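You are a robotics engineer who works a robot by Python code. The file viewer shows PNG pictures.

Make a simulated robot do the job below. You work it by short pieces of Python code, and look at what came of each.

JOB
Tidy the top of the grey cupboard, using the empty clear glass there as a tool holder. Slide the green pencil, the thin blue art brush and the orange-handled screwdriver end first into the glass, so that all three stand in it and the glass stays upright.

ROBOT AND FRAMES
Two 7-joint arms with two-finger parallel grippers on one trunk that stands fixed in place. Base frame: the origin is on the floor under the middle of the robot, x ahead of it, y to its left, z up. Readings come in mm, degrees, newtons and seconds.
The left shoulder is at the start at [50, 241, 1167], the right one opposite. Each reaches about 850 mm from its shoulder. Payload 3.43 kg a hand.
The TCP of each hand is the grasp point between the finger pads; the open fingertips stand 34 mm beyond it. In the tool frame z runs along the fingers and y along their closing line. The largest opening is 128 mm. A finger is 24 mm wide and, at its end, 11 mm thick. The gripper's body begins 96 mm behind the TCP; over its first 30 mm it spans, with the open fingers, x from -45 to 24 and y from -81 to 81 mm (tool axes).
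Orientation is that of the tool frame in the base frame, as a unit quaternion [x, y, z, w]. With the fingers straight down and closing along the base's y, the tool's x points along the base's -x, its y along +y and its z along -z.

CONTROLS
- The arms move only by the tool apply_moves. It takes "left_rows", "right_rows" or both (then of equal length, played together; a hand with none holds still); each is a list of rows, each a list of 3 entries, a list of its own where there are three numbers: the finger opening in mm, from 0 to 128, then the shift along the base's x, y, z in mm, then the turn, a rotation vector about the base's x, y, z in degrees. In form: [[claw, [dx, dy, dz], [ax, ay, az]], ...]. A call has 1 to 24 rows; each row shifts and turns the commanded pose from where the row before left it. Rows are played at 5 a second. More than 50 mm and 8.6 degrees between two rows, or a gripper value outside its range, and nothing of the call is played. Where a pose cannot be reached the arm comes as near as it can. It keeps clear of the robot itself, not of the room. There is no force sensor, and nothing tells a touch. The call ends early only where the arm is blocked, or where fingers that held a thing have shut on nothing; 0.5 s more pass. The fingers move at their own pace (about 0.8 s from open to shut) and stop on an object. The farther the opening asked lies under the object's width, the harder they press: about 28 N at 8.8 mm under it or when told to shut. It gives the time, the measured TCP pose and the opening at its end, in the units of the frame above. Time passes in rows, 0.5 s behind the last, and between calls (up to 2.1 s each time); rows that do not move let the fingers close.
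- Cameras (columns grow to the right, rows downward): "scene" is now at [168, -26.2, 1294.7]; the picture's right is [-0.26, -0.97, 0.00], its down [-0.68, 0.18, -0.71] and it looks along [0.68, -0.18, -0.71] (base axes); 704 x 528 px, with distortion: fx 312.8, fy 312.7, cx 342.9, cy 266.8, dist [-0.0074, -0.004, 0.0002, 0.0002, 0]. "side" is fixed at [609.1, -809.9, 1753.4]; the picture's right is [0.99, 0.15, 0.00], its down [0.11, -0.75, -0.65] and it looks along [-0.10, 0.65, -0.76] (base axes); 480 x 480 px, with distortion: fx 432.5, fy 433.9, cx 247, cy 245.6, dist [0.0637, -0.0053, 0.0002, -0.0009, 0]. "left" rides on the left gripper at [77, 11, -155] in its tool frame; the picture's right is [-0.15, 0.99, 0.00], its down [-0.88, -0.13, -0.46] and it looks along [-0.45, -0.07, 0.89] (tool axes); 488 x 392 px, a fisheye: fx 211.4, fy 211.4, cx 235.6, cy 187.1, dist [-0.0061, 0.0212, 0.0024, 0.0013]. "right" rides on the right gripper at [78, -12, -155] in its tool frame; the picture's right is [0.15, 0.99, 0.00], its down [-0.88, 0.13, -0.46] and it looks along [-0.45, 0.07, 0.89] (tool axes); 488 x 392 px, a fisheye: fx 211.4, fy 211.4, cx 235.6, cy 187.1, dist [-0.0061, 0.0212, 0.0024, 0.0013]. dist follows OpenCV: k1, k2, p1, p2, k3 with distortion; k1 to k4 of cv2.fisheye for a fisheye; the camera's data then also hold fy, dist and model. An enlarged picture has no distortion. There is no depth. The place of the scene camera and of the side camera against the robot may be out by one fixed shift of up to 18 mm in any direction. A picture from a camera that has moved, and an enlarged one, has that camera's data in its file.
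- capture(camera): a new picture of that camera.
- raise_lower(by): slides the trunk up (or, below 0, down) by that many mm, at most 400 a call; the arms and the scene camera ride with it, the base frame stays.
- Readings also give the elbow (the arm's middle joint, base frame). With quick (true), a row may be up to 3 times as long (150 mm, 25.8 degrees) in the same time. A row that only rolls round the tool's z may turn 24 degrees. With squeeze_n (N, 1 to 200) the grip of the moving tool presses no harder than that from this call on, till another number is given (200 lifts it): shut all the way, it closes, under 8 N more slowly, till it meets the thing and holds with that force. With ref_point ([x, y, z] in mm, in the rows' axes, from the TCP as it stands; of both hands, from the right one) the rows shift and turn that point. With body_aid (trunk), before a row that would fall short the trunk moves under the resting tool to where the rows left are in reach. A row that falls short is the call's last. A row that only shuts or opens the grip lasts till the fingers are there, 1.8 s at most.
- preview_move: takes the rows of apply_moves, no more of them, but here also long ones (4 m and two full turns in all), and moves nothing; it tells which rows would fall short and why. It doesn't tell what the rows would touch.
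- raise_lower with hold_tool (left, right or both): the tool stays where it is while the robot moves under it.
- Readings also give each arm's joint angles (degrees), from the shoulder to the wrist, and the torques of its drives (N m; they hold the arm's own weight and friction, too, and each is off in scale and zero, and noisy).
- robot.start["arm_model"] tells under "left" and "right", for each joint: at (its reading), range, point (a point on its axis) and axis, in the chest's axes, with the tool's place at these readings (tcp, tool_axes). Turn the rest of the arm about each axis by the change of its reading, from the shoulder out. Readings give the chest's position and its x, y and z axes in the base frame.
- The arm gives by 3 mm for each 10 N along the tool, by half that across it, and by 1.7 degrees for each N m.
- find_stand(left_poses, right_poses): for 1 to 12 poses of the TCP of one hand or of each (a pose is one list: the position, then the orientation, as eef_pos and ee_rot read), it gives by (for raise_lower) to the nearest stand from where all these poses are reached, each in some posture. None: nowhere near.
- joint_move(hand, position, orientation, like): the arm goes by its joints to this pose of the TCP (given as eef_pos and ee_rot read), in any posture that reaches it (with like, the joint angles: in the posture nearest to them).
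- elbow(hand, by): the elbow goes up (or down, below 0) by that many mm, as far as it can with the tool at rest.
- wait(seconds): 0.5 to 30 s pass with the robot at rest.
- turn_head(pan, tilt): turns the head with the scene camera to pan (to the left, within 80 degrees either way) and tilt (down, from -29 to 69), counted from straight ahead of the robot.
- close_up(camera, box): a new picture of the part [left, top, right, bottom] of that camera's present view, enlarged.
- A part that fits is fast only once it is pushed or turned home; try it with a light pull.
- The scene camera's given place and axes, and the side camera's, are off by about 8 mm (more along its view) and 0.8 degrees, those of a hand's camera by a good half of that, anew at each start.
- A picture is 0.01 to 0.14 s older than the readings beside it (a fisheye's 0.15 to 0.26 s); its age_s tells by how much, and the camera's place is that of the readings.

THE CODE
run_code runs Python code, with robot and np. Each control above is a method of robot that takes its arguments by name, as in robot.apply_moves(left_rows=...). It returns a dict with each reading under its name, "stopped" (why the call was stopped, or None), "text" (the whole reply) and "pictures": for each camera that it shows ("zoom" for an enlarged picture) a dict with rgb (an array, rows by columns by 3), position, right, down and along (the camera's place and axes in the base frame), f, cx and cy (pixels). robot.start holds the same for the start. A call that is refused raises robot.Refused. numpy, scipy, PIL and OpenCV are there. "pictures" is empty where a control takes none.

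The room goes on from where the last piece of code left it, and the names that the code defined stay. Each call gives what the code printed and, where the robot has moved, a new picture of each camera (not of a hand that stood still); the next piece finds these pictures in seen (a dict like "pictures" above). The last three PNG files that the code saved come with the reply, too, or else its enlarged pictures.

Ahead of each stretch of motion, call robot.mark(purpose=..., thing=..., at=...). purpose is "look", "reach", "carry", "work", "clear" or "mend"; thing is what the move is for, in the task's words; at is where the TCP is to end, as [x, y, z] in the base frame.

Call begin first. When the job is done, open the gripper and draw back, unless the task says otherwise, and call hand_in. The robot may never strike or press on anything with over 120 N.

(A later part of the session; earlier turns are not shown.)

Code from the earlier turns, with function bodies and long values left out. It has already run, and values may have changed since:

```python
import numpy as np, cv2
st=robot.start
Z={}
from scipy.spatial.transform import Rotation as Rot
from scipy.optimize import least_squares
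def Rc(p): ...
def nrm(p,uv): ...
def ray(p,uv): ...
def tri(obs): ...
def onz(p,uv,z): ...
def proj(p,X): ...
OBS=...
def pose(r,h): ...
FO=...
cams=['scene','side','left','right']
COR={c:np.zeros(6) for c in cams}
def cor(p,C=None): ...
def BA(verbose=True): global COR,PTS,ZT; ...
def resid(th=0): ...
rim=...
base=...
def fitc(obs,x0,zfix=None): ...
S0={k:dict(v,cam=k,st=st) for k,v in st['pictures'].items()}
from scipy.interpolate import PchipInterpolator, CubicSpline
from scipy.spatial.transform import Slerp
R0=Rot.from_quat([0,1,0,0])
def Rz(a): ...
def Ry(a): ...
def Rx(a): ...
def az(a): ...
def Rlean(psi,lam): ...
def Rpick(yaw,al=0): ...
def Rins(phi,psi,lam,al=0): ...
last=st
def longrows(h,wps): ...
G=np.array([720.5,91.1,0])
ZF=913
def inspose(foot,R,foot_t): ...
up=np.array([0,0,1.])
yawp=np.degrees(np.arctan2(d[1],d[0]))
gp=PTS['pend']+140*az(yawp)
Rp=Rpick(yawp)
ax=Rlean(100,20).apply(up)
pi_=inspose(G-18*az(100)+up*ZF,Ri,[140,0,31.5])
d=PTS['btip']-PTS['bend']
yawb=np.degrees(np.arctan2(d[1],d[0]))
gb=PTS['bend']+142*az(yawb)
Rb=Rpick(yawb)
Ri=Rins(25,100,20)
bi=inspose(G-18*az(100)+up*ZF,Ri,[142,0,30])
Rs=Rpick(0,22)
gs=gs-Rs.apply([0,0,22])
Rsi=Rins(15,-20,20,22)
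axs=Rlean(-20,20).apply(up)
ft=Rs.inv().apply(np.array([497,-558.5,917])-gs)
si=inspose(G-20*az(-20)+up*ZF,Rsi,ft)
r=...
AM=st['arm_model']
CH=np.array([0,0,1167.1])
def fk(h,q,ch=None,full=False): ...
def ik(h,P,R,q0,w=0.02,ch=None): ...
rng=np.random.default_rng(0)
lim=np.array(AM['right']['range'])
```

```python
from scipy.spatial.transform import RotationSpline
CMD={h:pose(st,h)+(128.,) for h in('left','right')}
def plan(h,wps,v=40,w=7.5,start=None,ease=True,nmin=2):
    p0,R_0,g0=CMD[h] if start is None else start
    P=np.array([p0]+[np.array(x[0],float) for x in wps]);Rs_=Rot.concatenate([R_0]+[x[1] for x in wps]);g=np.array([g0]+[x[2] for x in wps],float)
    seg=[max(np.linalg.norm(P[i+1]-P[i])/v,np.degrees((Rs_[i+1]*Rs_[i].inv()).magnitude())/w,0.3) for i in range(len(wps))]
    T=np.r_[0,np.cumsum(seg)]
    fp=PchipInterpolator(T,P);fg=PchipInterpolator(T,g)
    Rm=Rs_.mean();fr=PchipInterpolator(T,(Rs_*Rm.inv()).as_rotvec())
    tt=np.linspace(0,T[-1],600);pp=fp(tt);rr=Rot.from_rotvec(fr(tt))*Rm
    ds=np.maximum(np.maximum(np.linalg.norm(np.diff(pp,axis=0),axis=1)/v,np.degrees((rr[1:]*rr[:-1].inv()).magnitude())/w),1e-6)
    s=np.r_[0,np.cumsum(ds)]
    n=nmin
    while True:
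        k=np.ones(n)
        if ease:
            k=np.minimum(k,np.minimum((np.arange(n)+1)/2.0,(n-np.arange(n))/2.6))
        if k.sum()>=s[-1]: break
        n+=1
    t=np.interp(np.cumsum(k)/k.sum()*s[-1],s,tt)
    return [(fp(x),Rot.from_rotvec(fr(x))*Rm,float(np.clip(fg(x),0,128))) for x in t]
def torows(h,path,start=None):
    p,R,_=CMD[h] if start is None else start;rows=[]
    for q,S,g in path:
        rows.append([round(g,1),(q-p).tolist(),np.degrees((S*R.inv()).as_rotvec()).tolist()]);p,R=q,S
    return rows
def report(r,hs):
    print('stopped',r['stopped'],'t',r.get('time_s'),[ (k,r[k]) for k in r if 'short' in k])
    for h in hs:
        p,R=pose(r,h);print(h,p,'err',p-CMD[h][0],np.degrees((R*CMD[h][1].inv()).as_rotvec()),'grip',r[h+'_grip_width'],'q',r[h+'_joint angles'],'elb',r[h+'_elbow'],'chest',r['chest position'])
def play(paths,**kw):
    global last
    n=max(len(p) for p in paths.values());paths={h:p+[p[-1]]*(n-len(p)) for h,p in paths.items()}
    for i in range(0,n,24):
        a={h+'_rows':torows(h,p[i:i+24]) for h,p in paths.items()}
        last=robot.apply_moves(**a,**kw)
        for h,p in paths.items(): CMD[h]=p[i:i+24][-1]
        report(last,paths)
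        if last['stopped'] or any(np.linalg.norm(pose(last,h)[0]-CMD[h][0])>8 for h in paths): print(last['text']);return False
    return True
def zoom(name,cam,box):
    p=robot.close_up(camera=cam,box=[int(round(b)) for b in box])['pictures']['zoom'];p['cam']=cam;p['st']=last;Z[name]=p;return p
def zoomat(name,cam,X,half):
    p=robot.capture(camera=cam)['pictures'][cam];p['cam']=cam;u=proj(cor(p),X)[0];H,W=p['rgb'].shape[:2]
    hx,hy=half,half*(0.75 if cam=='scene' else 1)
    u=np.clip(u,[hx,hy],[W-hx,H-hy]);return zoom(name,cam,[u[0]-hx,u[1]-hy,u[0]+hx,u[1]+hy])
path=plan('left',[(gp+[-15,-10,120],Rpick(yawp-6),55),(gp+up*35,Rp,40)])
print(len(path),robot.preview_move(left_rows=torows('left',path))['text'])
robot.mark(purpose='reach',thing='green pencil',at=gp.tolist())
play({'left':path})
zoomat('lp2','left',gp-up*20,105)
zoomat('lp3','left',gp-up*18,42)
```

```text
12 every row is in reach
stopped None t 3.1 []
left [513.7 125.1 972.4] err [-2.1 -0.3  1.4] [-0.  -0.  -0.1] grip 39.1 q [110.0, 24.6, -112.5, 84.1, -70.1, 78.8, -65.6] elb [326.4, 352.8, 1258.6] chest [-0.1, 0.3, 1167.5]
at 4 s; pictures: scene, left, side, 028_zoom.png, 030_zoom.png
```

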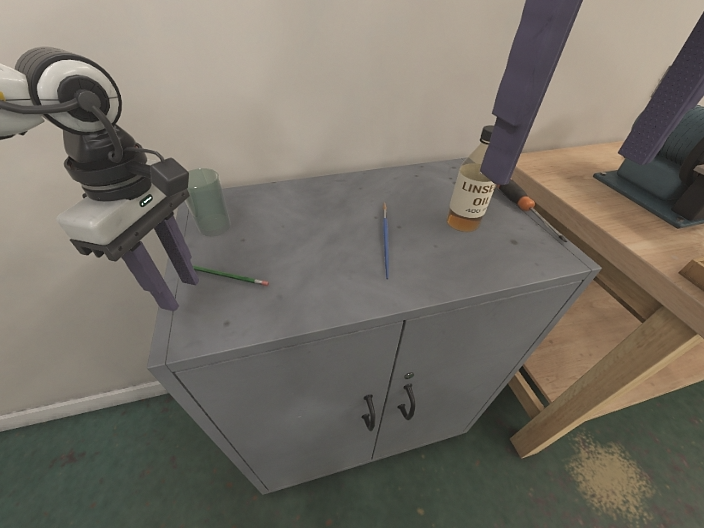

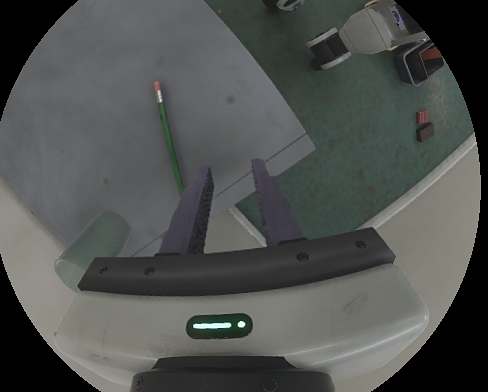

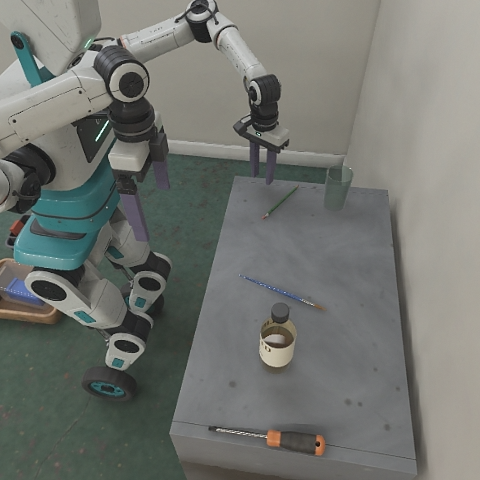

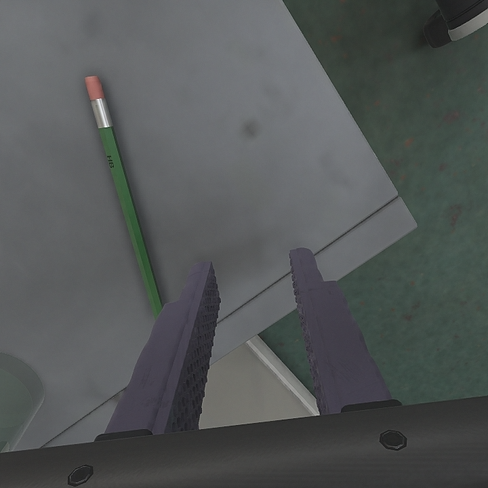

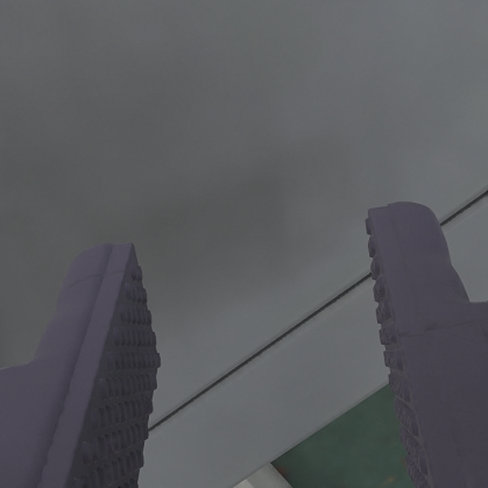

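```python
r=robot.capture(camera='left');print(r['text'])
zoom('sp4','scene',[165,235,285,325])
zoom('dp4','side',[230,160,320,250])
zoom('lp4','left',[130,60,270,200])
print(Z['lp4']['position'],Z['lp2']['position'],last['pictures'].keys())
```

```text
taken
[ 465.5   63.6 1127.3] [ 465.5   63.6 1127.3] dict_keys([])
at 4 s; pictures: 033_zoom.png, 034_zoom.png, 035_zoom.png
```

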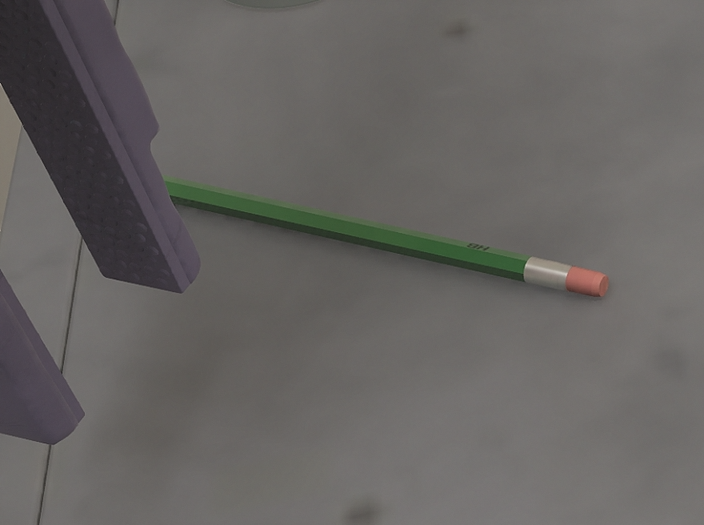

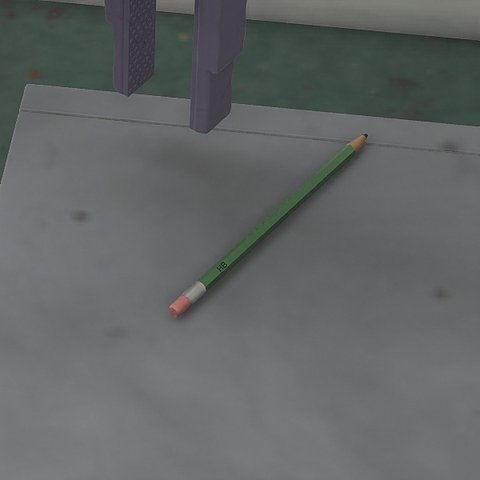

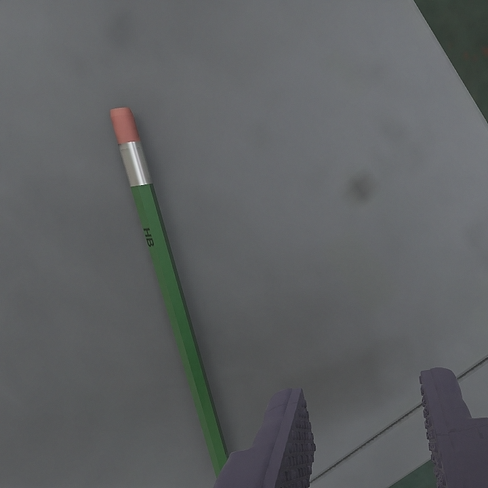

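```python
HC={}
for h in('left','right'):
    t,R=pose(st,h);p=st['pictures'][h];HC[h]=(R.inv().apply(p['position']-t),R.inv()*Rot.from_matrix(Rc(p)))
    print(h,HC[h][0])
def tcpfrom(p):
    o,Q=HC[p['cam']];R=Rot.from_matrix(Rc(p))*Q.inv();return p['position']-R.apply(o),R
t,R=tcpfrom(Z['lp4']);print(t,np.degrees((R*Rp.inv()).as_rotvec()),CMD['left'][0])
OBS['pend2']=[('sp4',(604,286)),('dp4',(173,313)),('lp4',(120,108))]
OBS['pfer2']=[('sp4',(527,270)),('dp4',(202,286)),('lp4',(141,185))]
OBS['spot1']+=[('lp4',(360,187)),('dp4',(80,216))]
OBS['cornFL']+=[('lp2',(417,226))]
OBS['spot6']+=[('sp4',(457,30)),('dp4',(440,294))]
BA();resid(2)
ptip2=onz(cor(Z['dp4']),(367,134),PTS['ptip'][2]);print(ptip2,np.linalg.norm(ptip2-PTS['pend2']),np.linalg.norm(PTS['ptip']-PTS['pend']))
for uv in [(141,185),(175,310),(215,450)]: print(onz(cor(Z['lp4']),uv,ZT+3.5))
for sx,sy in[(1,-1),(-1,-1),(1,1)]:
    X=t+R.apply([sx*11.4,sy*39.1/2,34]);print(sx,sy,proj(cor(Z['lp3']),X),proj(cor(Z['sp4']),X),proj(cor(Z['dp4']),X))
```

```text
left [  79.2   11.2 -156.7]
right [  78.7  -11.9 -155.1]
[514.1 127.  970.6] [-0.  0.  0.] [515.8 125.4 971. ]
rms 0.8421766953292968 max 5.408738846044304 w 11.372740231530019 zt 895.184024124248 +- 1.6251914820137048
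scene [2.61, 3.57, 3.55, -0.5, -0.08, -0.44]
side [3.46, 12.61, 0.14, 0.01, -0.35, 0.4]
left [0.81, 1.23, 1.11, 1.1, 0.72, -0.0]
right [-6.69, 7.56, -3.87, 0.81, 0.6, 0.25]
ptip [529.1 158.8 898.6]
pend [443.1   5.1 900.9]
pfer [454.8  26.7 900.6]
cornFL [423.6 175.3 894.2]
spot1 [469.6  71.6 895.3]
bend [ 493.8 -193.   898.2]
btip [ 707.1 -265.2  900.4]
bfer [ 650.9 -245.9  901.4]
spot2 [ 624.6 -266.8  895.1]
spot3 [ 551.3 -311.9  895.3]
stip [ 495.2 -556.3  901.8]
sneck [ 603.4 -556.3  906.3]
spot4 [ 524.6 -464.1  895.2]
cornFR [ 423.7 -572.2  895.6]
spot5 [ 666.2 -232.   895.2]
spot6 [661.6  40.5 895. ]
pend2 [526.2   2.8 901.4]
pfer2 [538.2  23.5 901.4]
cornFL dp [ 2.4 -0.3]
cornFL lp2 [ 3.5 -3.1]
spot1 dp [3.2 1.7]
spot1 lp4 [ 9.1 -4.9]
stip ls [-1.8 -1.4]
cornFR ss [-0.7  2.6]
pend2 sp4 [1.8 5.6]
pend2 dp4 [-2.5 -2.6]
pend2 lp4 [-13.2   8.5]
pfer2 sp4 [1.7 4.7]
pfer2 dp4 [-3.3 -1.8]
pfer2 lp4 [-11.5   9.5]
lf1 left 1 -1 [ 4. -1.] raw [ 24.5 -14.5]
lf1 left -1 -1 [ 2.  -1.3] raw [ 22.4 -15.9]
lf2 left 1 1 [-2.1  0.2] raw [ 15.8 -13.5]
sf1 left 1 -1 [-6.2  1.5] raw [13.7 55.8]
sf2 left 1 1 [2.7 0.4] raw [67.2 83.6]
sf2 left -1 1 [ 2.7 -3.5] raw [59.1 76.7]
sf3 right -1 -1 [ 3.1 -3.7] raw [-6.2 15.7]
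sf3 right 1 -1 [ 3.5 -0.9] raw [-6.6 18.2]
[616.  154.7 898.6] 176.53042992768758 176.12208995884552
[533.5  23.4 898.7]
[556.   61.4 898.7]
[585.9 113.9 898.7]
1 -1 [[138.  242.4]] [[174.9 279.7]] [[195.  122.9]]
-1 -1 [[162.5 360.6]] [[ 97.9 262.8]] [[220.3 100.4]]
1 1 [[364.4 210.7]] [[ 82.4 395.5]] [[135.9  93.6]]
at 4 s; pictures: none, as the robot has not moved
```

```python
OBS_all={k:list(v) for k,v in OBS.items()}
OBS={k:[o for o in v if o[0] not in('lp4','lp2')] for k,v in OBS_all.items()}
BA(False);print(ZT);resid(2)
for n,a,uv in [('spot1','lp4',(360,187)),('spot1','lp2',(250,129)),('cornFL','lp2',(417,226)),('pend2','lp4',(120,108)),('pend2','lp2',(91,76)),('pfer2','lp4',(141,185)),('pfer2','lp2',(104,127))]:
    print(n,a,PTS[n],onz(cor(Z[a]),uv,PTS[n][2]))
for a in('lp2','lp4','lp3','lp'): print({k:v for k,v in Z[a].items() if k not in('rgb','st')})
zoom('sp5','scene',[165,235,285,325])
zoom('dp5','side',[230,160,320,250])
zoom('lp5','left',[130,60,270,200])
```

```text
900.5696914909191
sneck ss [-1.8 -1.2]
pend2 sp4 [1.6 1.3]
pend2 dp4 [ 1.4 -1.8]
sf1 left 1 -1 [-2.8  1.5] raw [13.7 55.8]
sf2 left 1 1 [-5.4 -1. ] raw [67.2 83.6]
sf2 left -1 1 [-2.8 -1.9] raw [59.1 76.7]
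sf3 right 1 -1 [2.6 0.5] raw [-6.6 18.2]
spot1 lp4 [472.5  68.8 900.6] [473.1  71.7 900.6]
spot1 lp2 [472.5  68.8 900.6] [473.2  71.9 900.6]
cornFL lp2 [427.1 171.4 899.5] [428.1 173.5 899.5]
pend2 lp4 [531.7   0.8 905.7] [519.    6.3 905.7]
pend2 lp2 [531.7   0.8 905.7] [519.1   6.  905.7]
pfer2 lp4 [543.8  21.6 905.6] [530.8  25.7 905.6]
pfer2 lp2 [543.8  21.6 905.6] [531.2  25.2 905.6]
{'position': array([ 465.5,   63.6, 1127.3]), 'right': array([-0.8,  0.6,  0. ]), 'down': array([0.5, 0.7, 0.5]), 'along': array([ 0.3,  0.4, -0.9]), 'f': 390.7, 'cx': 259.6, 'cy': 301.0, 'age_s': 0.19, 'cam': 'left'}
{'position': array([ 465.5,   63.6, 1127.3]), 'right': array([-0.8,  0.6,  0. ]), 'down': array([0.5, 0.7, 0.5]), 'along': array([ 0.3,  0.4, -0.9]), 'f': 591.9, 'cx': 374.7, 'cy': 448.3, 'age_s': 0.19, 'cam': 'left'}
{'position': array([ 465.5,   63.6, 1127.3]), 'right': array([-0.8,  0.6,  0. ]), 'down': array([0.5, 0.7, 0.5]), 'along': array([ 0.3,  0.4, -0.9]), 'f': 1173.6, 'cx': 277.4, 'cy': 362.3, 'age_s': 0.19, 'cam': 'left'}
{'position': array([ 292.2,   42.3, 1411.3]), 'right': array([ 0.1,  1. , -0. ]), 'down': array([ 0.9, -0.1,  0.5]), 'along': array([ 0.5, -0.1, -0.9]), 'f': 961.5, 'cx': 121.3, 'cy': 378.4, 'age_s': 0.175, 'cam': 'left'}
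at 4 s; pictures: 036_zoom.png, 037_zoom.png, 038_zoom.png
```

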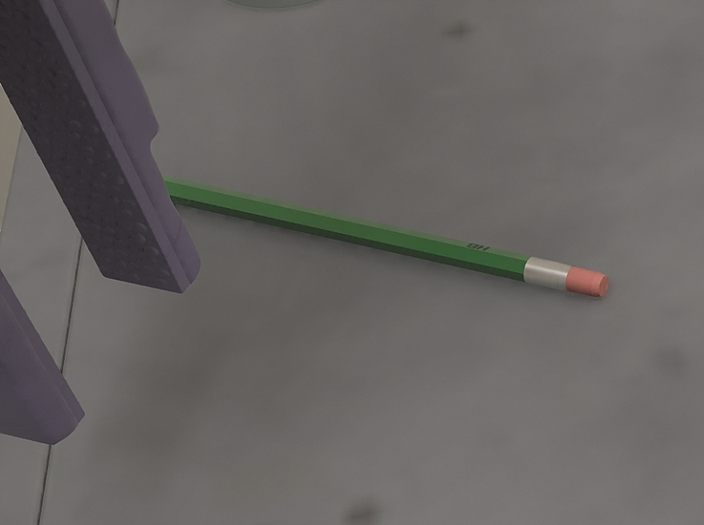

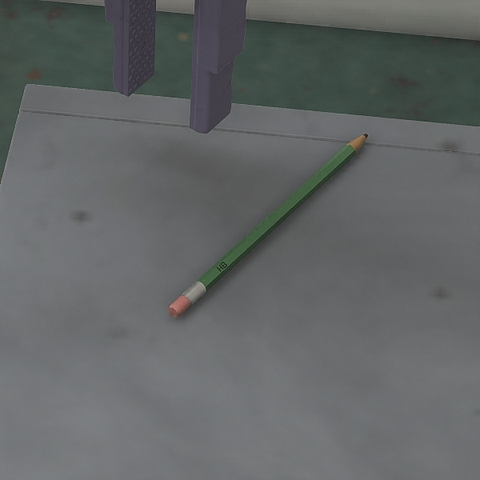

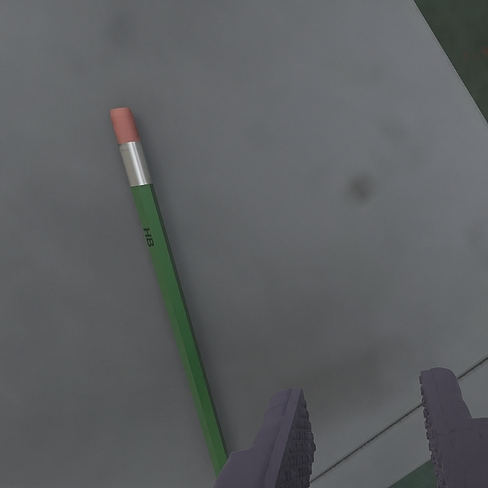

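```python
last=robot.wait(seconds=1.0);report(last,['left'])
zoom('sp5','scene',[165,235,285,325])
zoom('dp5','side',[230,160,320,250])
zoom('lp5','left',[115,60,265,210])
print(Z['lp5']['position'])
```

```text
stopped None t 4.5 []
left [513.6 125.  972.5] err [-2.2 -0.4  1.5] [-0.  -0.  -0.1] grip 39.1 q [110.0, 24.6, -112.5, 84.0, -70.1, 78.8, -65.6] elb [326.4, 353.3, 1260.7] chest [-0.1, 0.3, 1167.5]
[ 465.5   63.5 1127.3]
at 5 s; pictures: scene, side, 040_zoom.png, 041_zoom.png, 042_zoom.png
```

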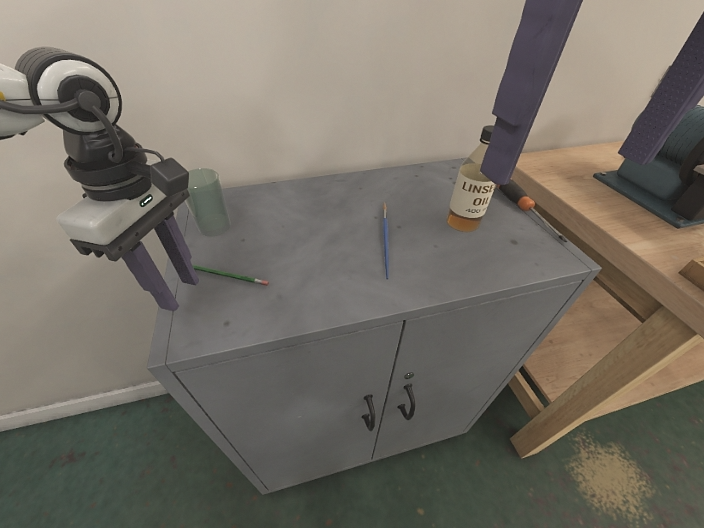

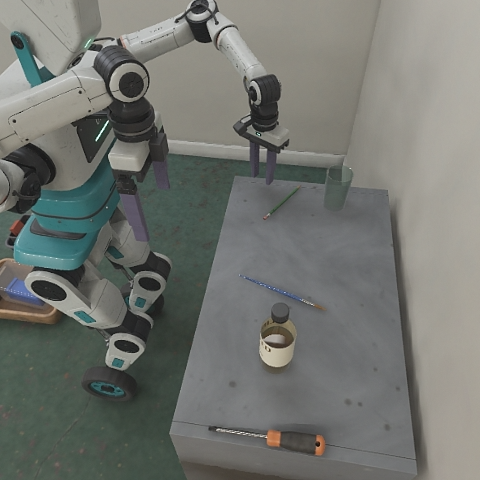

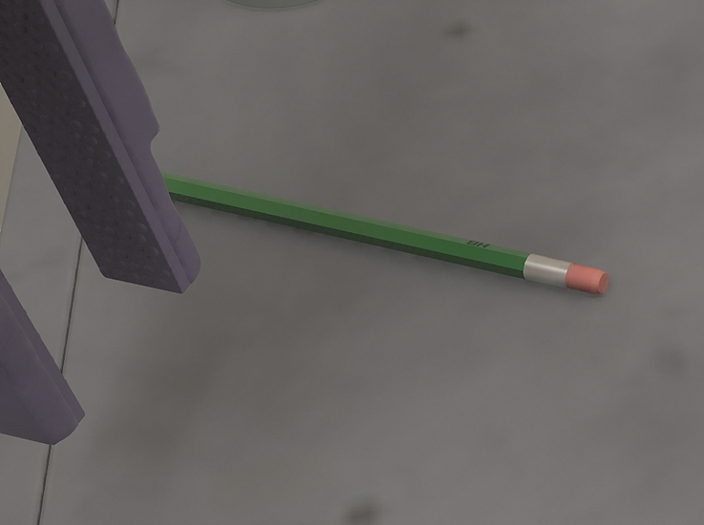

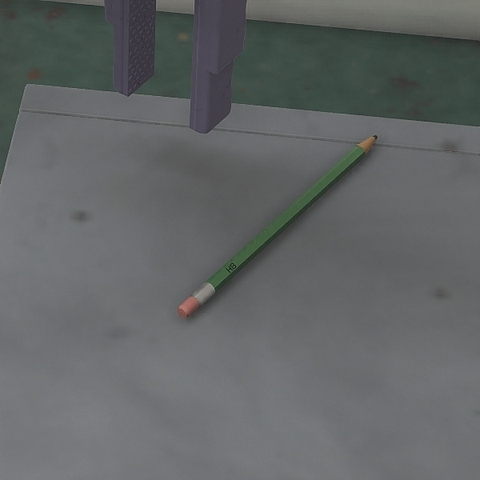

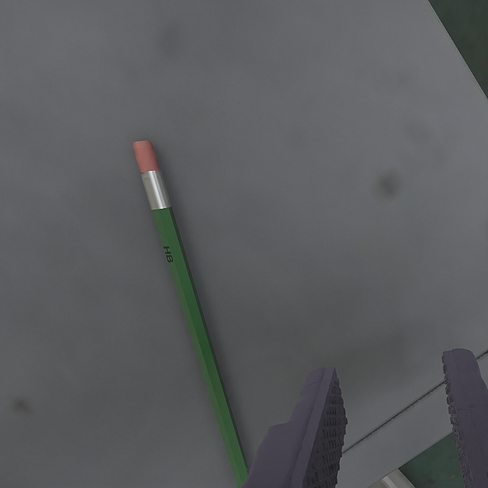

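```python
HC['left']=(np.array([77,11,-155.]),HC['left'][1]);HC['right']=(np.array([78,-12,-155.]),HC['right'][1])
DP={}
def skey(p,h): return (h,)+tuple(np.round(np.array(p['st'][h+'_eef_pos'])/5).astype(int))
def cor(p,C=None):
    C=COR if C is None else C
    c=C[p['cam']];R=Rc(p);q=dict(p);o=np.array(p['position'],float)
    if p['cam'] in HC and 'st' in p and skey(p,p['cam']) in DP:
        d=DP[skey(p,p['cam'])];o=o+d[:3];R=Rot.from_rotvec(np.radians(d[3:])).as_matrix()@R
    R2=R@Rot.from_rotvec(np.radians(c[3:])).as_matrix()
    q['position']=o+R@c[:3];q['right'],q['down'],q['along']=R2.T
    return q
def BA(verbose=True):
    global COR,PTS,ZT,DP
    names=[n for n in OBS if len(OBS[n])>1]
    used=set(a for n in names for a,_ in OBS[n])|set(f[0] for f in FO)
    base={}
    for a in sorted(used):
        p=Z[a]
        if p['cam'] in HC: base[skey(p,p['cam'])]=tcpfrom(p)+(pose(p['st'],p['cam'])[0],)
    for a,h,*_ in FO:
        if skey(Z[a],h) not in base: t,R=pose(Z[a]['st'],h);base[skey(Z[a],h)]=(t,R,t)
    keys=list(base);nk=len(keys)
    X0=np.concatenate([np.zeros(24),[11.4,901],np.zeros(6*nk)]+[tri([(cor(Z[a]),uv) for a,uv in OBS[n]])[0] for n in names])
    RC={a:Rc(Z[a]) for a in used};SK={a:(skey(Z[a],Z[a]['cam']) if Z[a]['cam'] in HC else None) for a in used}
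    NO={n:[(a,nrm(Z[a],uv)) for a,uv in OBS[n]] for n in names};NF=[nrm(Z[f[0]],f[4]) for f in FO];FK=[skey(Z[f[0]],f[1]) for f in FO]
    rod=lambda v:cv2.Rodrigues(np.radians(v))[0]
    BM={k:v[1].as_matrix() for k,v in base.items()}
    def res(x):
        C={c:x[6*i:6*i+6] for i,c in enumerate(cams)};w,zt=x[24:26];D={k:x[26+6*i:32+6*i] for i,k in enumerate(keys)};P=x[26+6*nk:].reshape(-1,3);r=[]
        dR={c:rod(C[c][3:]) for c in cams};DR={k:rod(D[k][3:]) for k in keys};CP={}
        for a in used:
            p=Z[a];o=p['position'];R=RC[a]
            if SK[a]: o=o+D[SK[a]][:3];R=DR[SK[a]]@R
            CP[a]=(o+R@C[p['cam']][:3],R@dR[p['cam']])
        def e(a,d,X,smm):
            o,R=CP[a];v=R.T@(X-o);L=np.linalg.norm(v);return (v/L-d)/np.hypot(1.2/Z[a]['f'],smm/L)
        for n,X in zip(names,P):
            for a,d in NO[n]: r+=list(e(a,d,X,0.4))
            if n.startswith('spot'): r.append((X[2]-zt)/0.3)
            if n.startswith('corn'): r.append((X[2]-zt+0.5)/1.0)
        for (a,h,sx,sy,uv),d,k in zip(FO,NF,FK):
            t=base[k][0];R=BM[k];o=t+R@HC[h][0]
            X=o+D[k][:3]+DR[k]@R@(np.array([sx*w,sy*(Z[a]['st'][h+'_grip_width']/2+PADOFF),34])-HC[h][0])
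            r+=list(e(a,d,X,0.4))
        for c in cams:
            sp,sa=(12,0.8) if c in('scene','side') else (4,0.5)
            r+=list(C[c][:3]/sp)+list(C[c][3:]/sa)
        for k in keys: r+=list((D[k][:3]-(base[k][2]-base[k][0])/2)/0.8)+list(D[k][3:]/0.12)
        r.append((w-11.5)/1)
        return np.array(r)
    s=least_squares(res,X0,loss='soft_l1',f_scale=2)
    x=s.x;COR={c:x[6*i:6*i+6] for i,c in enumerate(cams)};PTS=dict(zip(names,x[26+6*nk:].reshape(-1,3)));ZT=x[25];DP={k:x[26+6*i:32+6*i] for i,k in enumerate(keys)}
    cov=np.linalg.inv(s.jac.T@s.jac)
    print('rms',np.sqrt(np.mean(s.fun**2)),'max',np.abs(s.fun).max(),'w',x[24],'zt',ZT,'+-',np.sqrt(cov[25,25]))
    if verbose:
        for c in cams: print(c,np.round(COR[c],2).tolist())
        for k in keys: print(k[0],base[k][0]+DP[k][:3],np.round(DP[k],2).tolist())
        for n in names: print(n,PTS[n])
OBS={k:list(v) for k,v in OBS_all.items()}
OBS['pend2']=[('sp5',(604,283)),('dp5',(182,314)),('lp5',(142,141))]
OBS['pfer2']=[('sp5',(527,266)),('dp5',(211,287)),('lp5',(161,208))]
OBS['spot6']+=[('lp5',(20,405))];OBS['spot1']+=[('lp5',(388,184))]
FO+=[('lp3','left',1,-1,(134,244)),('lp3','left',1,1,(368,209)),('sp5','left',1,-1,(181,293)),('sp5','left',-1,-1,(104,276)),('dp5','left',1,-1,(191,128))]
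for PADOFF in(0,1.0,0.6): BA(PADOFF==0.6)
resid(2)
ptip2=onz(cor(Z['dp5']),(377,135),PTS['ptip'][2]);print(ptip2,np.linalg.norm(ptip2-PTS['pend2']),np.linalg.norm(PTS['ptip']-PTS['pend']))
for uv in [(161,208),(198,340),(238,470)]: print(onz(cor(Z['lp5']),uv,ZT+3.5))
```

```text
rms 0.38530983041894723 max 1.840387966529503 w 11.361816075461599 zt 900.5348180668329 +- 1.0526478877376213
rms 0.36557310442308133 max 1.9275844794724684 w 11.477521026893845 zt 900.6304064545488 +- 1.0273446136463615
rms 0.35526833068499003 max 1.6334435336129622 w 11.430417892653931 zt 900.5933993100045 +- 1.0295089067775396
scene [2.16, 6.59, 3.4, 0.35, -0.04, -0.21]
side [-3.05, 11.18, -0.61, 0.04, 0.1, 0.09]
left [1.23, -2.64, -2.05, 0.35, 0.62, 0.13]
right [-5.73, 4.56, -6.53, 0.07, 0.39, 0.28]
left [ 370.5   30.8 1255.5] [1.26, -0.3, -0.87, -0.0, -0.01, -0.02]
left [513.2 125.2 972.5] [0.38, 0.06, 0.19, 0.02, 0.0, 0.02]
right [ 349.2 -266.8 1201.4] [0.19, 0.0, -0.08, 0.03, 0.03, 0.02]
ptip [531.6 157.2 903.6]
pend [445.7   4.4 904.6]
pfer [457.3  25.9 904.4]
cornFL [425.7 173.  899.4]
spot1 [471.5  69.8 900.6]
bend [ 496.1 -193.3  902.1]
btip [ 708.7 -266.3  907.5]
bfer [ 652.7 -246.9  907.7]
spot2 [ 626.7 -267.5  900.6]
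spot3 [ 553.2 -312.3  900.6]
stip [ 496.8 -556.2  906.1]
sneck [ 604.7 -556.6  912.3]
spot4 [ 526.3 -464.2  900.6]
cornFR [ 425.6 -571.7  900.4]
spot5 [ 669.2 -233.5  900.6]
spot6 [664.1  39.2 900.6]
pend2 [534.4   2.5 903.6]
pfer2 [546.4  22.9 904.2]
sneck ss [-1.6 -1.2]
lf1 left 1 -1 [7.  2.8] raw [ 24.5 -14.5]
lf1 left -1 -1 [5.4 0.8] raw [ 22.4 -15.9]
lf2 left 1 1 [-4.2  3.3] raw [ 15.8 -13.5]
lf2 left -1 1 [-3.8  2.3] raw [ 15.4 -13.1]
rf1 right 1 -1 [2.1 4.5] raw [-29.8  20.9]
rf2 right 1 1 [-5.2  2.5] raw [-14.5  23. ]
rf2 right -1 1 [-4.7  2. ] raw [-14.7  24.7]
dfl left 1 1 [2.3 2.9] raw [ 0.5 26.1]
dfl left -1 1 [1.6 2.8] raw [-0.2 26.1]
dfr right -1 1 [1.3 2.1] raw [-2.3 27.2]
sf1 left 1 -1 [-3.8  5.2] raw [13.7 55.8]
sf2 left 1 1 [14.7  4.5] raw [67.2 83.6]
sf2 left -1 1 [14.6  4.3] raw [59.1 76.7]
sf3 right -1 -1 [-2.8 -1.3] raw [-6.2 15.7]
sf3 right 1 -1 [-2.2  0.2] raw [-6.6 18.2]
lp3 left 1 1 [-8.4  2.8] raw [ 12.  -19.5]
[623.8 153.8 903.6] 175.76790459072626 175.26513493731932
[546.2  22.5 904.1]
[574.5  67.6 904.1]
[608.1 124.6 904.1]
at 5 s; pictures: none, as the robot has not moved
```

```python
CMD['left']=(np.array([513.3,125.1,972.5]),CMD['left'][1],40.)
yawp=59.1;gp=PTS['pend2']+140*az(yawp);gp[2]=935.5;Rp=Rpick(yawp)
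path=plan('left',[(gp+[-7,0,22],Rp,40),(gp,Rp,40)],v=26)
print(len(path),[p[0] for p in path],robot.preview_move(left_rows=torows('left',path))['text'])
robot.mark(purpose='reach',thing='green pencil',at=gp.tolist())
play({'left':path})
zoom('lp6','left',[150,50,310,210]);print(tcpfrom(Z['lp6'])[0])
zoomat('sp6','scene',gp-up*25,55)
zoomat('dp6','side',gp-up*25,40)
```

```text
6 [array([525.3, 124.7, 972.4]), array([549.3, 123.9, 971.1]), array([573.1, 123.1, 967.8]), array([595.7, 122.6, 960. ]), array([604.6, 122.6, 944.6]), array([606.3, 122.6, 935.5])] every row is in reach
stopped None t 6.1 []
left [609.8 124.9 937.2] err [3.5 2.3 1.7] [-0.2  0.1  0.1] grip 39.1 q [99.1, 10.9, -110.9, 49.0, -70.3, 81.7, -85.7] elb [353.5, 282.3, 1210.2] chest [-0.1, 0.3, 1167.5]
[608.3 125.  937.7]
at 6 s; pictures: scene, left, side, 046_zoom.png, 048_zoom.png, 050_zoom.png
```

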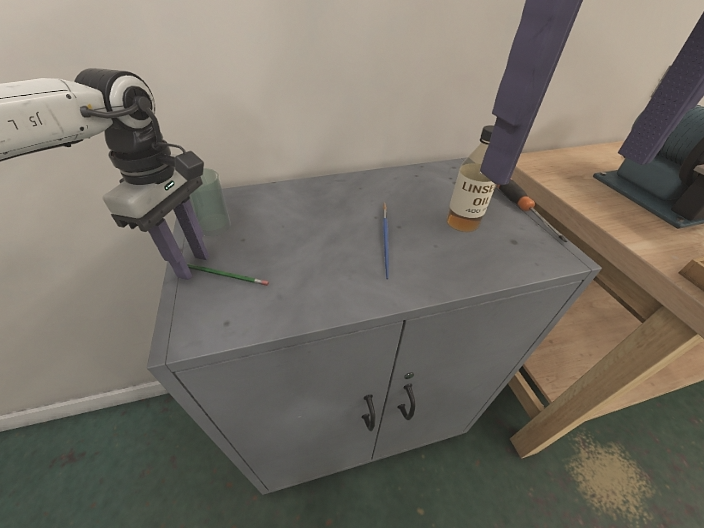

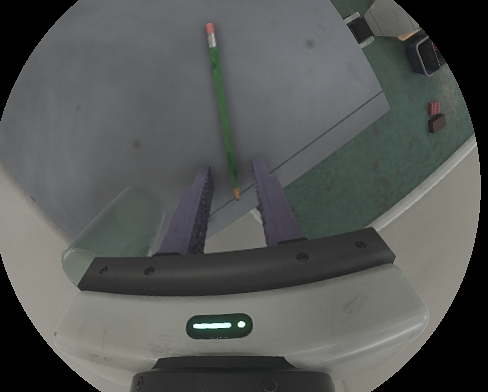

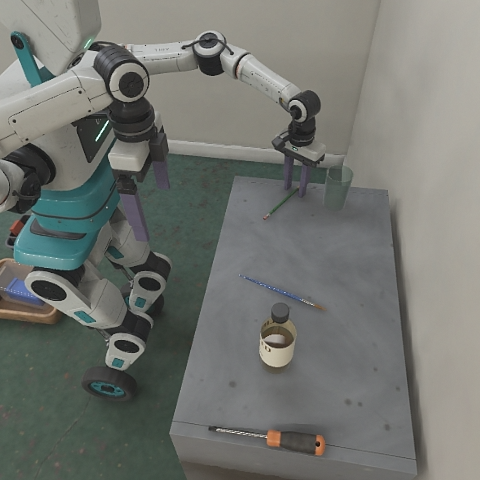

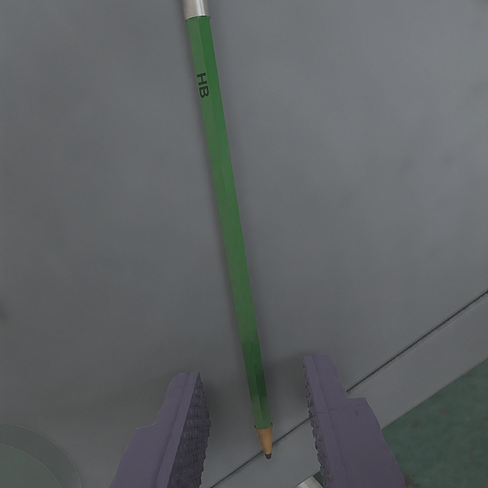

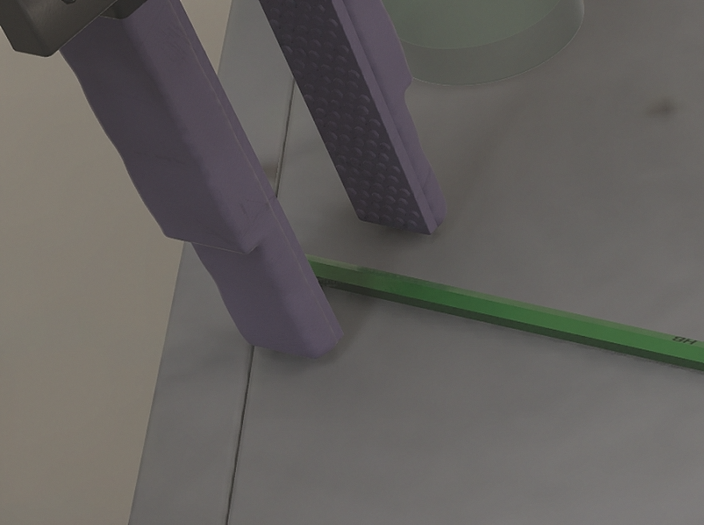

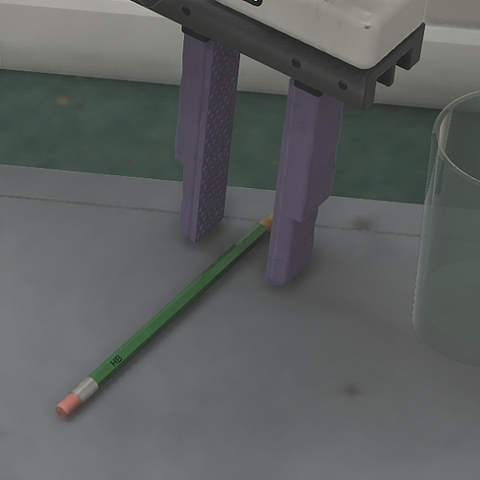

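```python
zoom('lp7','left',[100,110,180,190]);zoom('lp8','left',[195,10,335,110]);zoom('lg7','left',[50,175,170,295])
```

```text
at 6 s; pictures: 052_zoom.png, 053_zoom.png, 054_zoom.png
```

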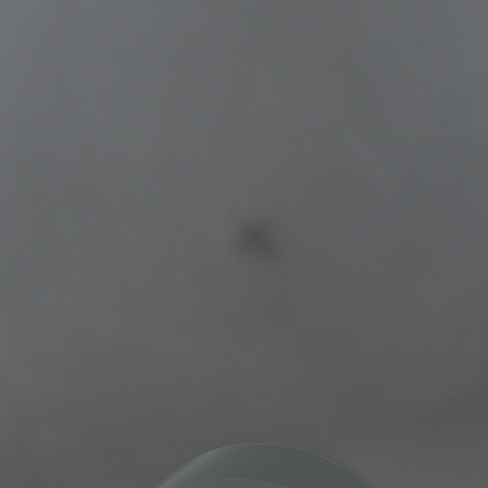

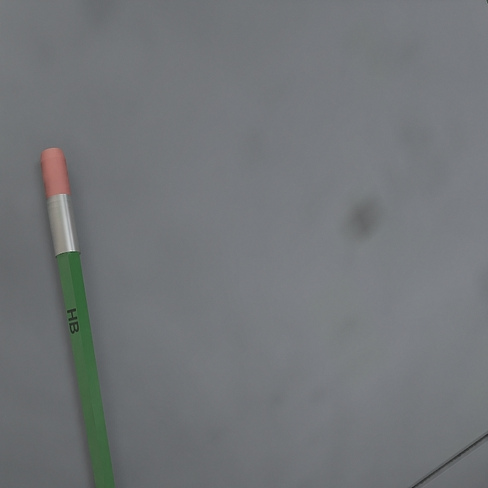

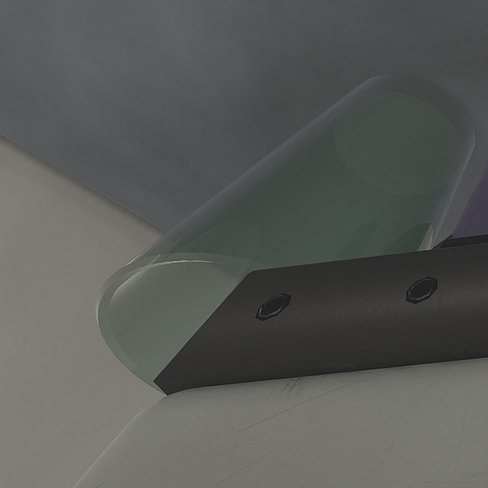

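```python
OBS['spot6']+=[('lp7',(255,239))];OBS['spot1']+=[('lp8',(364,218))]
OBS['pfer2']+=[('lp8',(67,254))];OBS['ptip2']=[('dp5',(377,135)),('lp6',(269,459))]
FO+=[('sp6','left',1,-1,(430,234)),('sp6','left',-1,-1,(360,219)),('dp6','left',1,1,(194,241))]
BA()
rim['lg7']=[(97,310),(106,282),(135,261),(170,253),(215,254),(250,262),(106,345),(135,376)]
print(fitc(rim,[720,91,36,1010]));print(fitc(base,[690,110,30],ZT))
flo={'sg':[(292,385),(310,355),(350,337),(390,334),(430,345),(447,372),(425,402),(380,419),(335,421),(302,408)],'lg7':[(333,135),(350,103),(390,91),(430,103),(458,145),(440,180),(400,192),(355,177)]}
print(fitc(flo,[720,91,27,912]))
```

```text
rms 0.3747409609167107 max 1.6240160819387601 w 11.430573624199406 zt 899.8872192477178 +- 0.7974206444238824
scene [2.41, 6.3, 3.41, 0.3, -0.07, -0.2]
side [-3.02, 10.91, -1.49, -0.0, 0.11, 0.11]
left [1.1, -2.26, -2.18, 0.42, 0.66, 0.14]
right [-5.66, 4.62, -6.5, 0.08, 0.37, 0.29]
left [ 370.6   30.7 1255.5] [1.43, -0.42, -0.87, -0.01, -0.03, -0.02]
left [513.4 125.3 972.1] [0.61, 0.16, -0.16, 0.02, -0.0, 0.01]
left [608.6 125.  937.9] [0.31, 0.02, 0.21, 0.0, 0.04, 0.0]
right [ 349.3 -266.8 1201.4] [0.24, -0.02, -0.18, 0.03, 0.03, 0.01]
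ptip [532.  157.5 902.9]
pend [445.9   4.5 904. ]
pfer [457.6  26.  903.8]
cornFL [426.  173.4 898.7]
spot1 [471.9  70.  899.8]
bend [ 496.3 -193.4  901.6]
btip [ 709.1 -266.4  906.8]
bfer [ 653.1 -247.   907. ]
spot2 [ 627.1 -267.6  899.9]
spot3 [ 553.4 -312.5  899.9]
stip [ 496.9 -556.6  905.4]
sneck [ 604.9 -557.   911.5]
spot4 [ 526.4 -464.5  899.9]
cornFR [ 425.6 -572.1  899.7]
spot5 [ 669.6 -233.6  899.9]
spot6 [664.4  39.2 899.9]
pend2 [534.7   2.5 903. ]
pfer2 [546.6  22.8 903.8]
ptip2 [623.8 152.8 903.6]
(array([ 720.5,   92.8,   35.9, 1009.4]), np.float64(1.6040383354261039))
(array([720.2,  93. ,  30.2]), np.float64(0.7368999912197829))
(array([717.7,  91.7,  27.9, 915.7]), np.float64(3.2296529875167153))
at 6 s; pictures: none, as the robot has not moved
```

```python
CMD['left']=(np.array([608.6,125.0,937.9]),CMD['left'][1],40.)
gp=np.array([607.7,125.3,935.1])
robot.mark(purpose='reach',thing='green pencil',at=gp.tolist())
play({'left':[(gp,Rp,28.),(gp,Rp,0.)]})
zoom('lp9','left',[150,10,330,210]);print(tcpfrom(Z['lp9'])[0])
zoomat('dp9','side',gp-up*25,40)
```

```text
stopped None t 7.0 []
left [609.1 125.7 934.2] err [ 1.4  0.4 -0.9] [-0.3 -0.   0.1] grip 6.4 q [99.0, 11.2, -111.0, 49.7, -70.5, 81.3, -85.3] elb [353.1, 282.5, 1207.8] chest [-0.2, 0.3, 1167.5]
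[608.6 124.6 933.1]
at 7 s; pictures: scene, left, side, 056_zoom.png, 058_zoom.png
```

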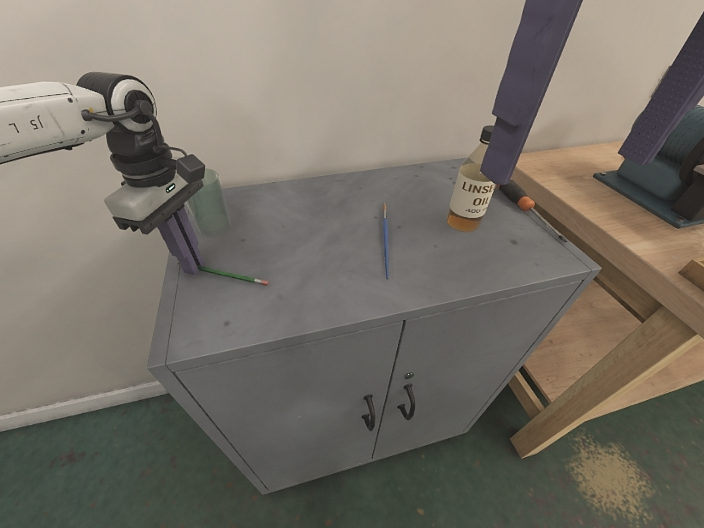

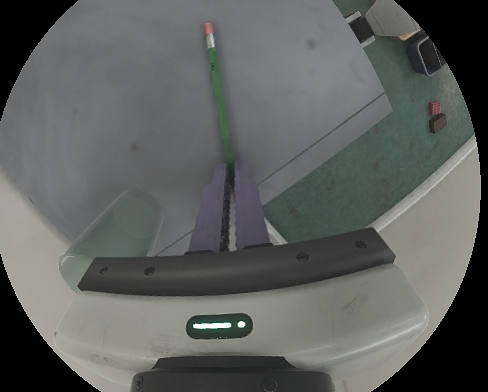

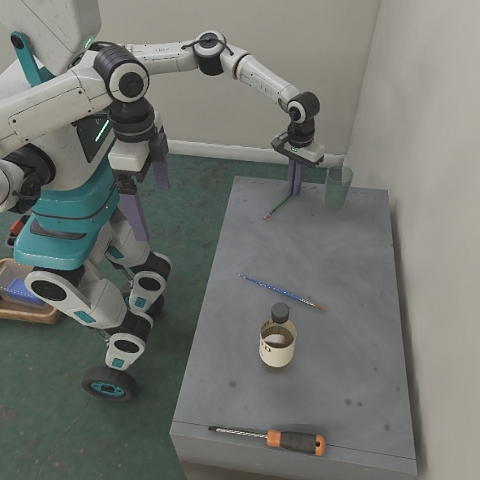

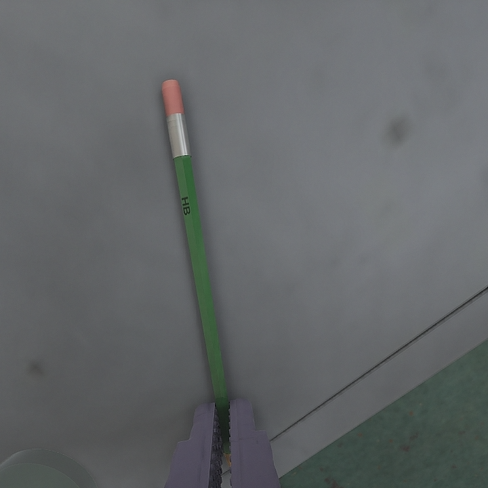

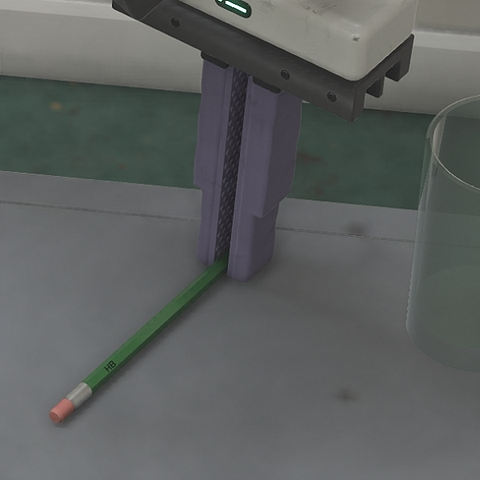

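```python
G=np.array([720.4,92.8,0]);ZR=1009.5;ZF=914
CMD['left']=(np.array([608.3,125.2,934.5]),CMD['left'][1],0.)
PSI=120;LAM=22
ftp=np.array([143,0,31.])
Ri=Rins(27,PSI,LAM);ax=Rlean(PSI,LAM).apply(up)
footp=G-18*az(PSI)+3*az(PSI-90)+up*(ZF+3)
pi_=inspose(footp,Ri,ftp);pre=pi_+ax*125
sl=Slerp([0,1],Rot.concatenate([Rp,Ri]));p0=CMD['left'][0]
path=plan('left',[(p0+up*35,sl(0.02),0),(p0+[15,10,170],sl(0.5),0),(pre+[-12,0,4],sl(0.9),0),(pre,Ri,0)],v=35,w=7)
q=np.array(last['left_joint angles'])
for p,R,g in path:
    f=p+R.apply(ftp);q,e=ik('left',p,R,q);print(p,f,round(np.linalg.norm((f-G)[:2]),1),q,round(e,1))
print(robot.preview_move(left_rows=torows('left',path+[(pi_,Ri,0)]))['text'])
```

```text
[608.3 125.2 951.3] [535.    2.8 918.8] 206.1 [ 100.9   11.4 -110.8   50.6  -70.4   82.6  -84.9] 0.0
[608.5 125.3 984.8] [536.3   4.2 945.8] 204.3 [ 104.9   12.  -110.8   53.8  -71.3   83.7  -82.8] 0.0
[ 610.1  126.3 1015.4] [541.1   8.6 962.7] 198.1 [ 109.6   13.  -111.8   59.8  -74.6   82.9  -78.6] 0.0
[ 612.3  127.7 1037.2] [548.   14.3 970.7] 189.4 [ 113.3   13.6 -113.    65.5  -78.7   81.5  -74.3] 0.0
[ 614.6  129.3 1055. ] [556.5  21.  975.5] 178.9 [ 116.1   13.9 -113.8   70.6  -83.7   80.7  -70. ] 0.0
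[ 617.1  130.9 1070.7] [566.4  28.5 979.3] 166.9 [ 118.7   13.9 -115.    75.2  -88.8   80.   -65.8] 0.0
[ 619.7  132.7 1085.3] [577.5  36.7 983.2] 153.5 [ 121.    13.6 -116.5   79.4  -93.8   79.5  -61.6] 0.0
[ 622.4  134.5 1099.7] [589.9  45.6 988.1] 138.8 [ 123.3   13.  -118.5   83.2  -98.8   79.2  -57.5] 0.0
[ 625.1  136.9 1114.8] [603.2  55.5 995.3] 123.0 [ 125.5   12.2 -120.6   86.5 -103.8   79.3  -53.5] 0.0
[ 627.8  140.5 1130.9] [ 617.3   66.8 1004.9] 106.4 [ 127.6   11.3 -122.9   89.5 -108.8   79.6  -49.7] 0.0
[ 630.8  144.5 1146. ] [ 632.2   78.9 1015.2] 89.3 [ 129.6   10.2 -125.9   92.2 -113.7   79.9  -45.8] 0.0
[ 634.2  148.2 1158.5] [ 648.1   90.7 1024.7] 72.4 [ 131.4    8.5 -129.4   94.5 -118.6   80.2  -41.4] 0.0
[ 638.3  150.8 1166.7] [ 665.   101.4 1031.5] 56.1 [ 132.2    6.3 -133.3   96.1 -123.7   80.9  -36.5] 0.0
[ 643.6  151.5 1168.8] [ 683.1  110.2 1034.1] 41.2 [ 131.4    3.7 -136.9   96.7 -129.4   82.8  -31.5] 0.0
[ 650.4  151.5 1166.8] [ 699.8  116.3 1033.7] 31.2 [ 129.2    2.1 -139.2   95.9 -134.7   85.3  -28.5] 0.0
[ 654.2  151.5 1164.9] [ 708.6  119.3 1032.9] 29.0 [ 127.6    1.5 -140.2   95.2 -137.5   86.7  -27.3] 0.0
every row is in reach
at 7 s; pictures: scene, side
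```

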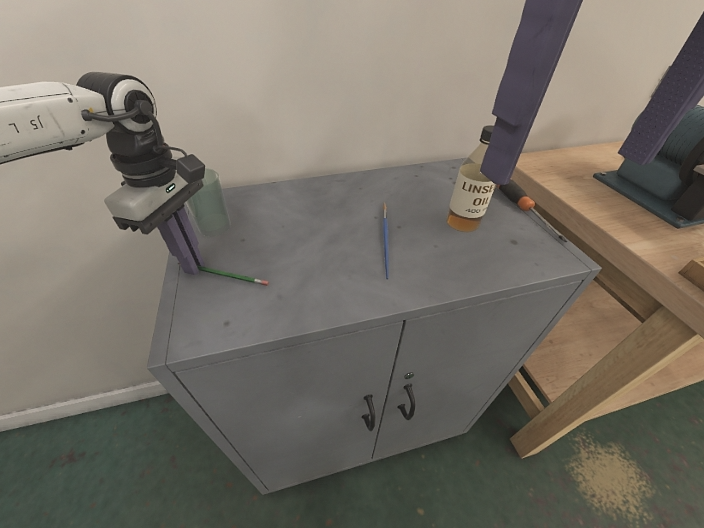

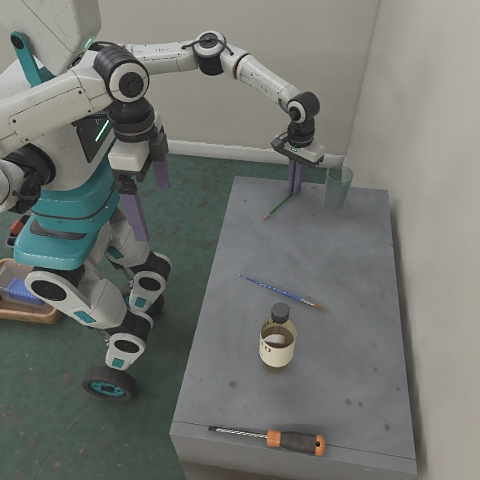

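```python
pre=pi_+ax*125-12*az(PSI)
path=plan('left',[(p0+up*35,sl(0.02),0),(p0+[15,8,170],sl(0.5),0),(pre+[-12,0,3],sl(0.9),0),(pre,Ri,0)],v=35,w=7)
robot.mark(purpose='carry',thing='green pencil',at=pi_.tolist())
play({'left':path})
f=pre+Ri.apply(ftp);print(f)
for n,c,hf in[('la','left',90),('da','side',65),('sa','scene',70)]:
    zoomat(n,c,f+up*10,hf);print(n,proj(cor(Z[n]),f))
```

```text
stopped None t 10.7 []
left [ 659.9  138.6 1161.5] err [-0.3 -2.5 -3.4] [-0.2 -0.1  0.1] grip 6.4 q [123.4, 2.7, -135.2, 92.3, -140.7, 89.5, -31.4] elb [320.0, 241.4, 1327.7] chest [-0.5, -0.6, 1166.5]
[ 714.6  108.9 1032.9]
la [[276.3 163.5]]
da [[237.9 249.7]]
sa [[363.8 291.2]]
at 11 s; pictures: scene, left, side, 064_zoom.png, 066_zoom.png, 068_zoom.png
```

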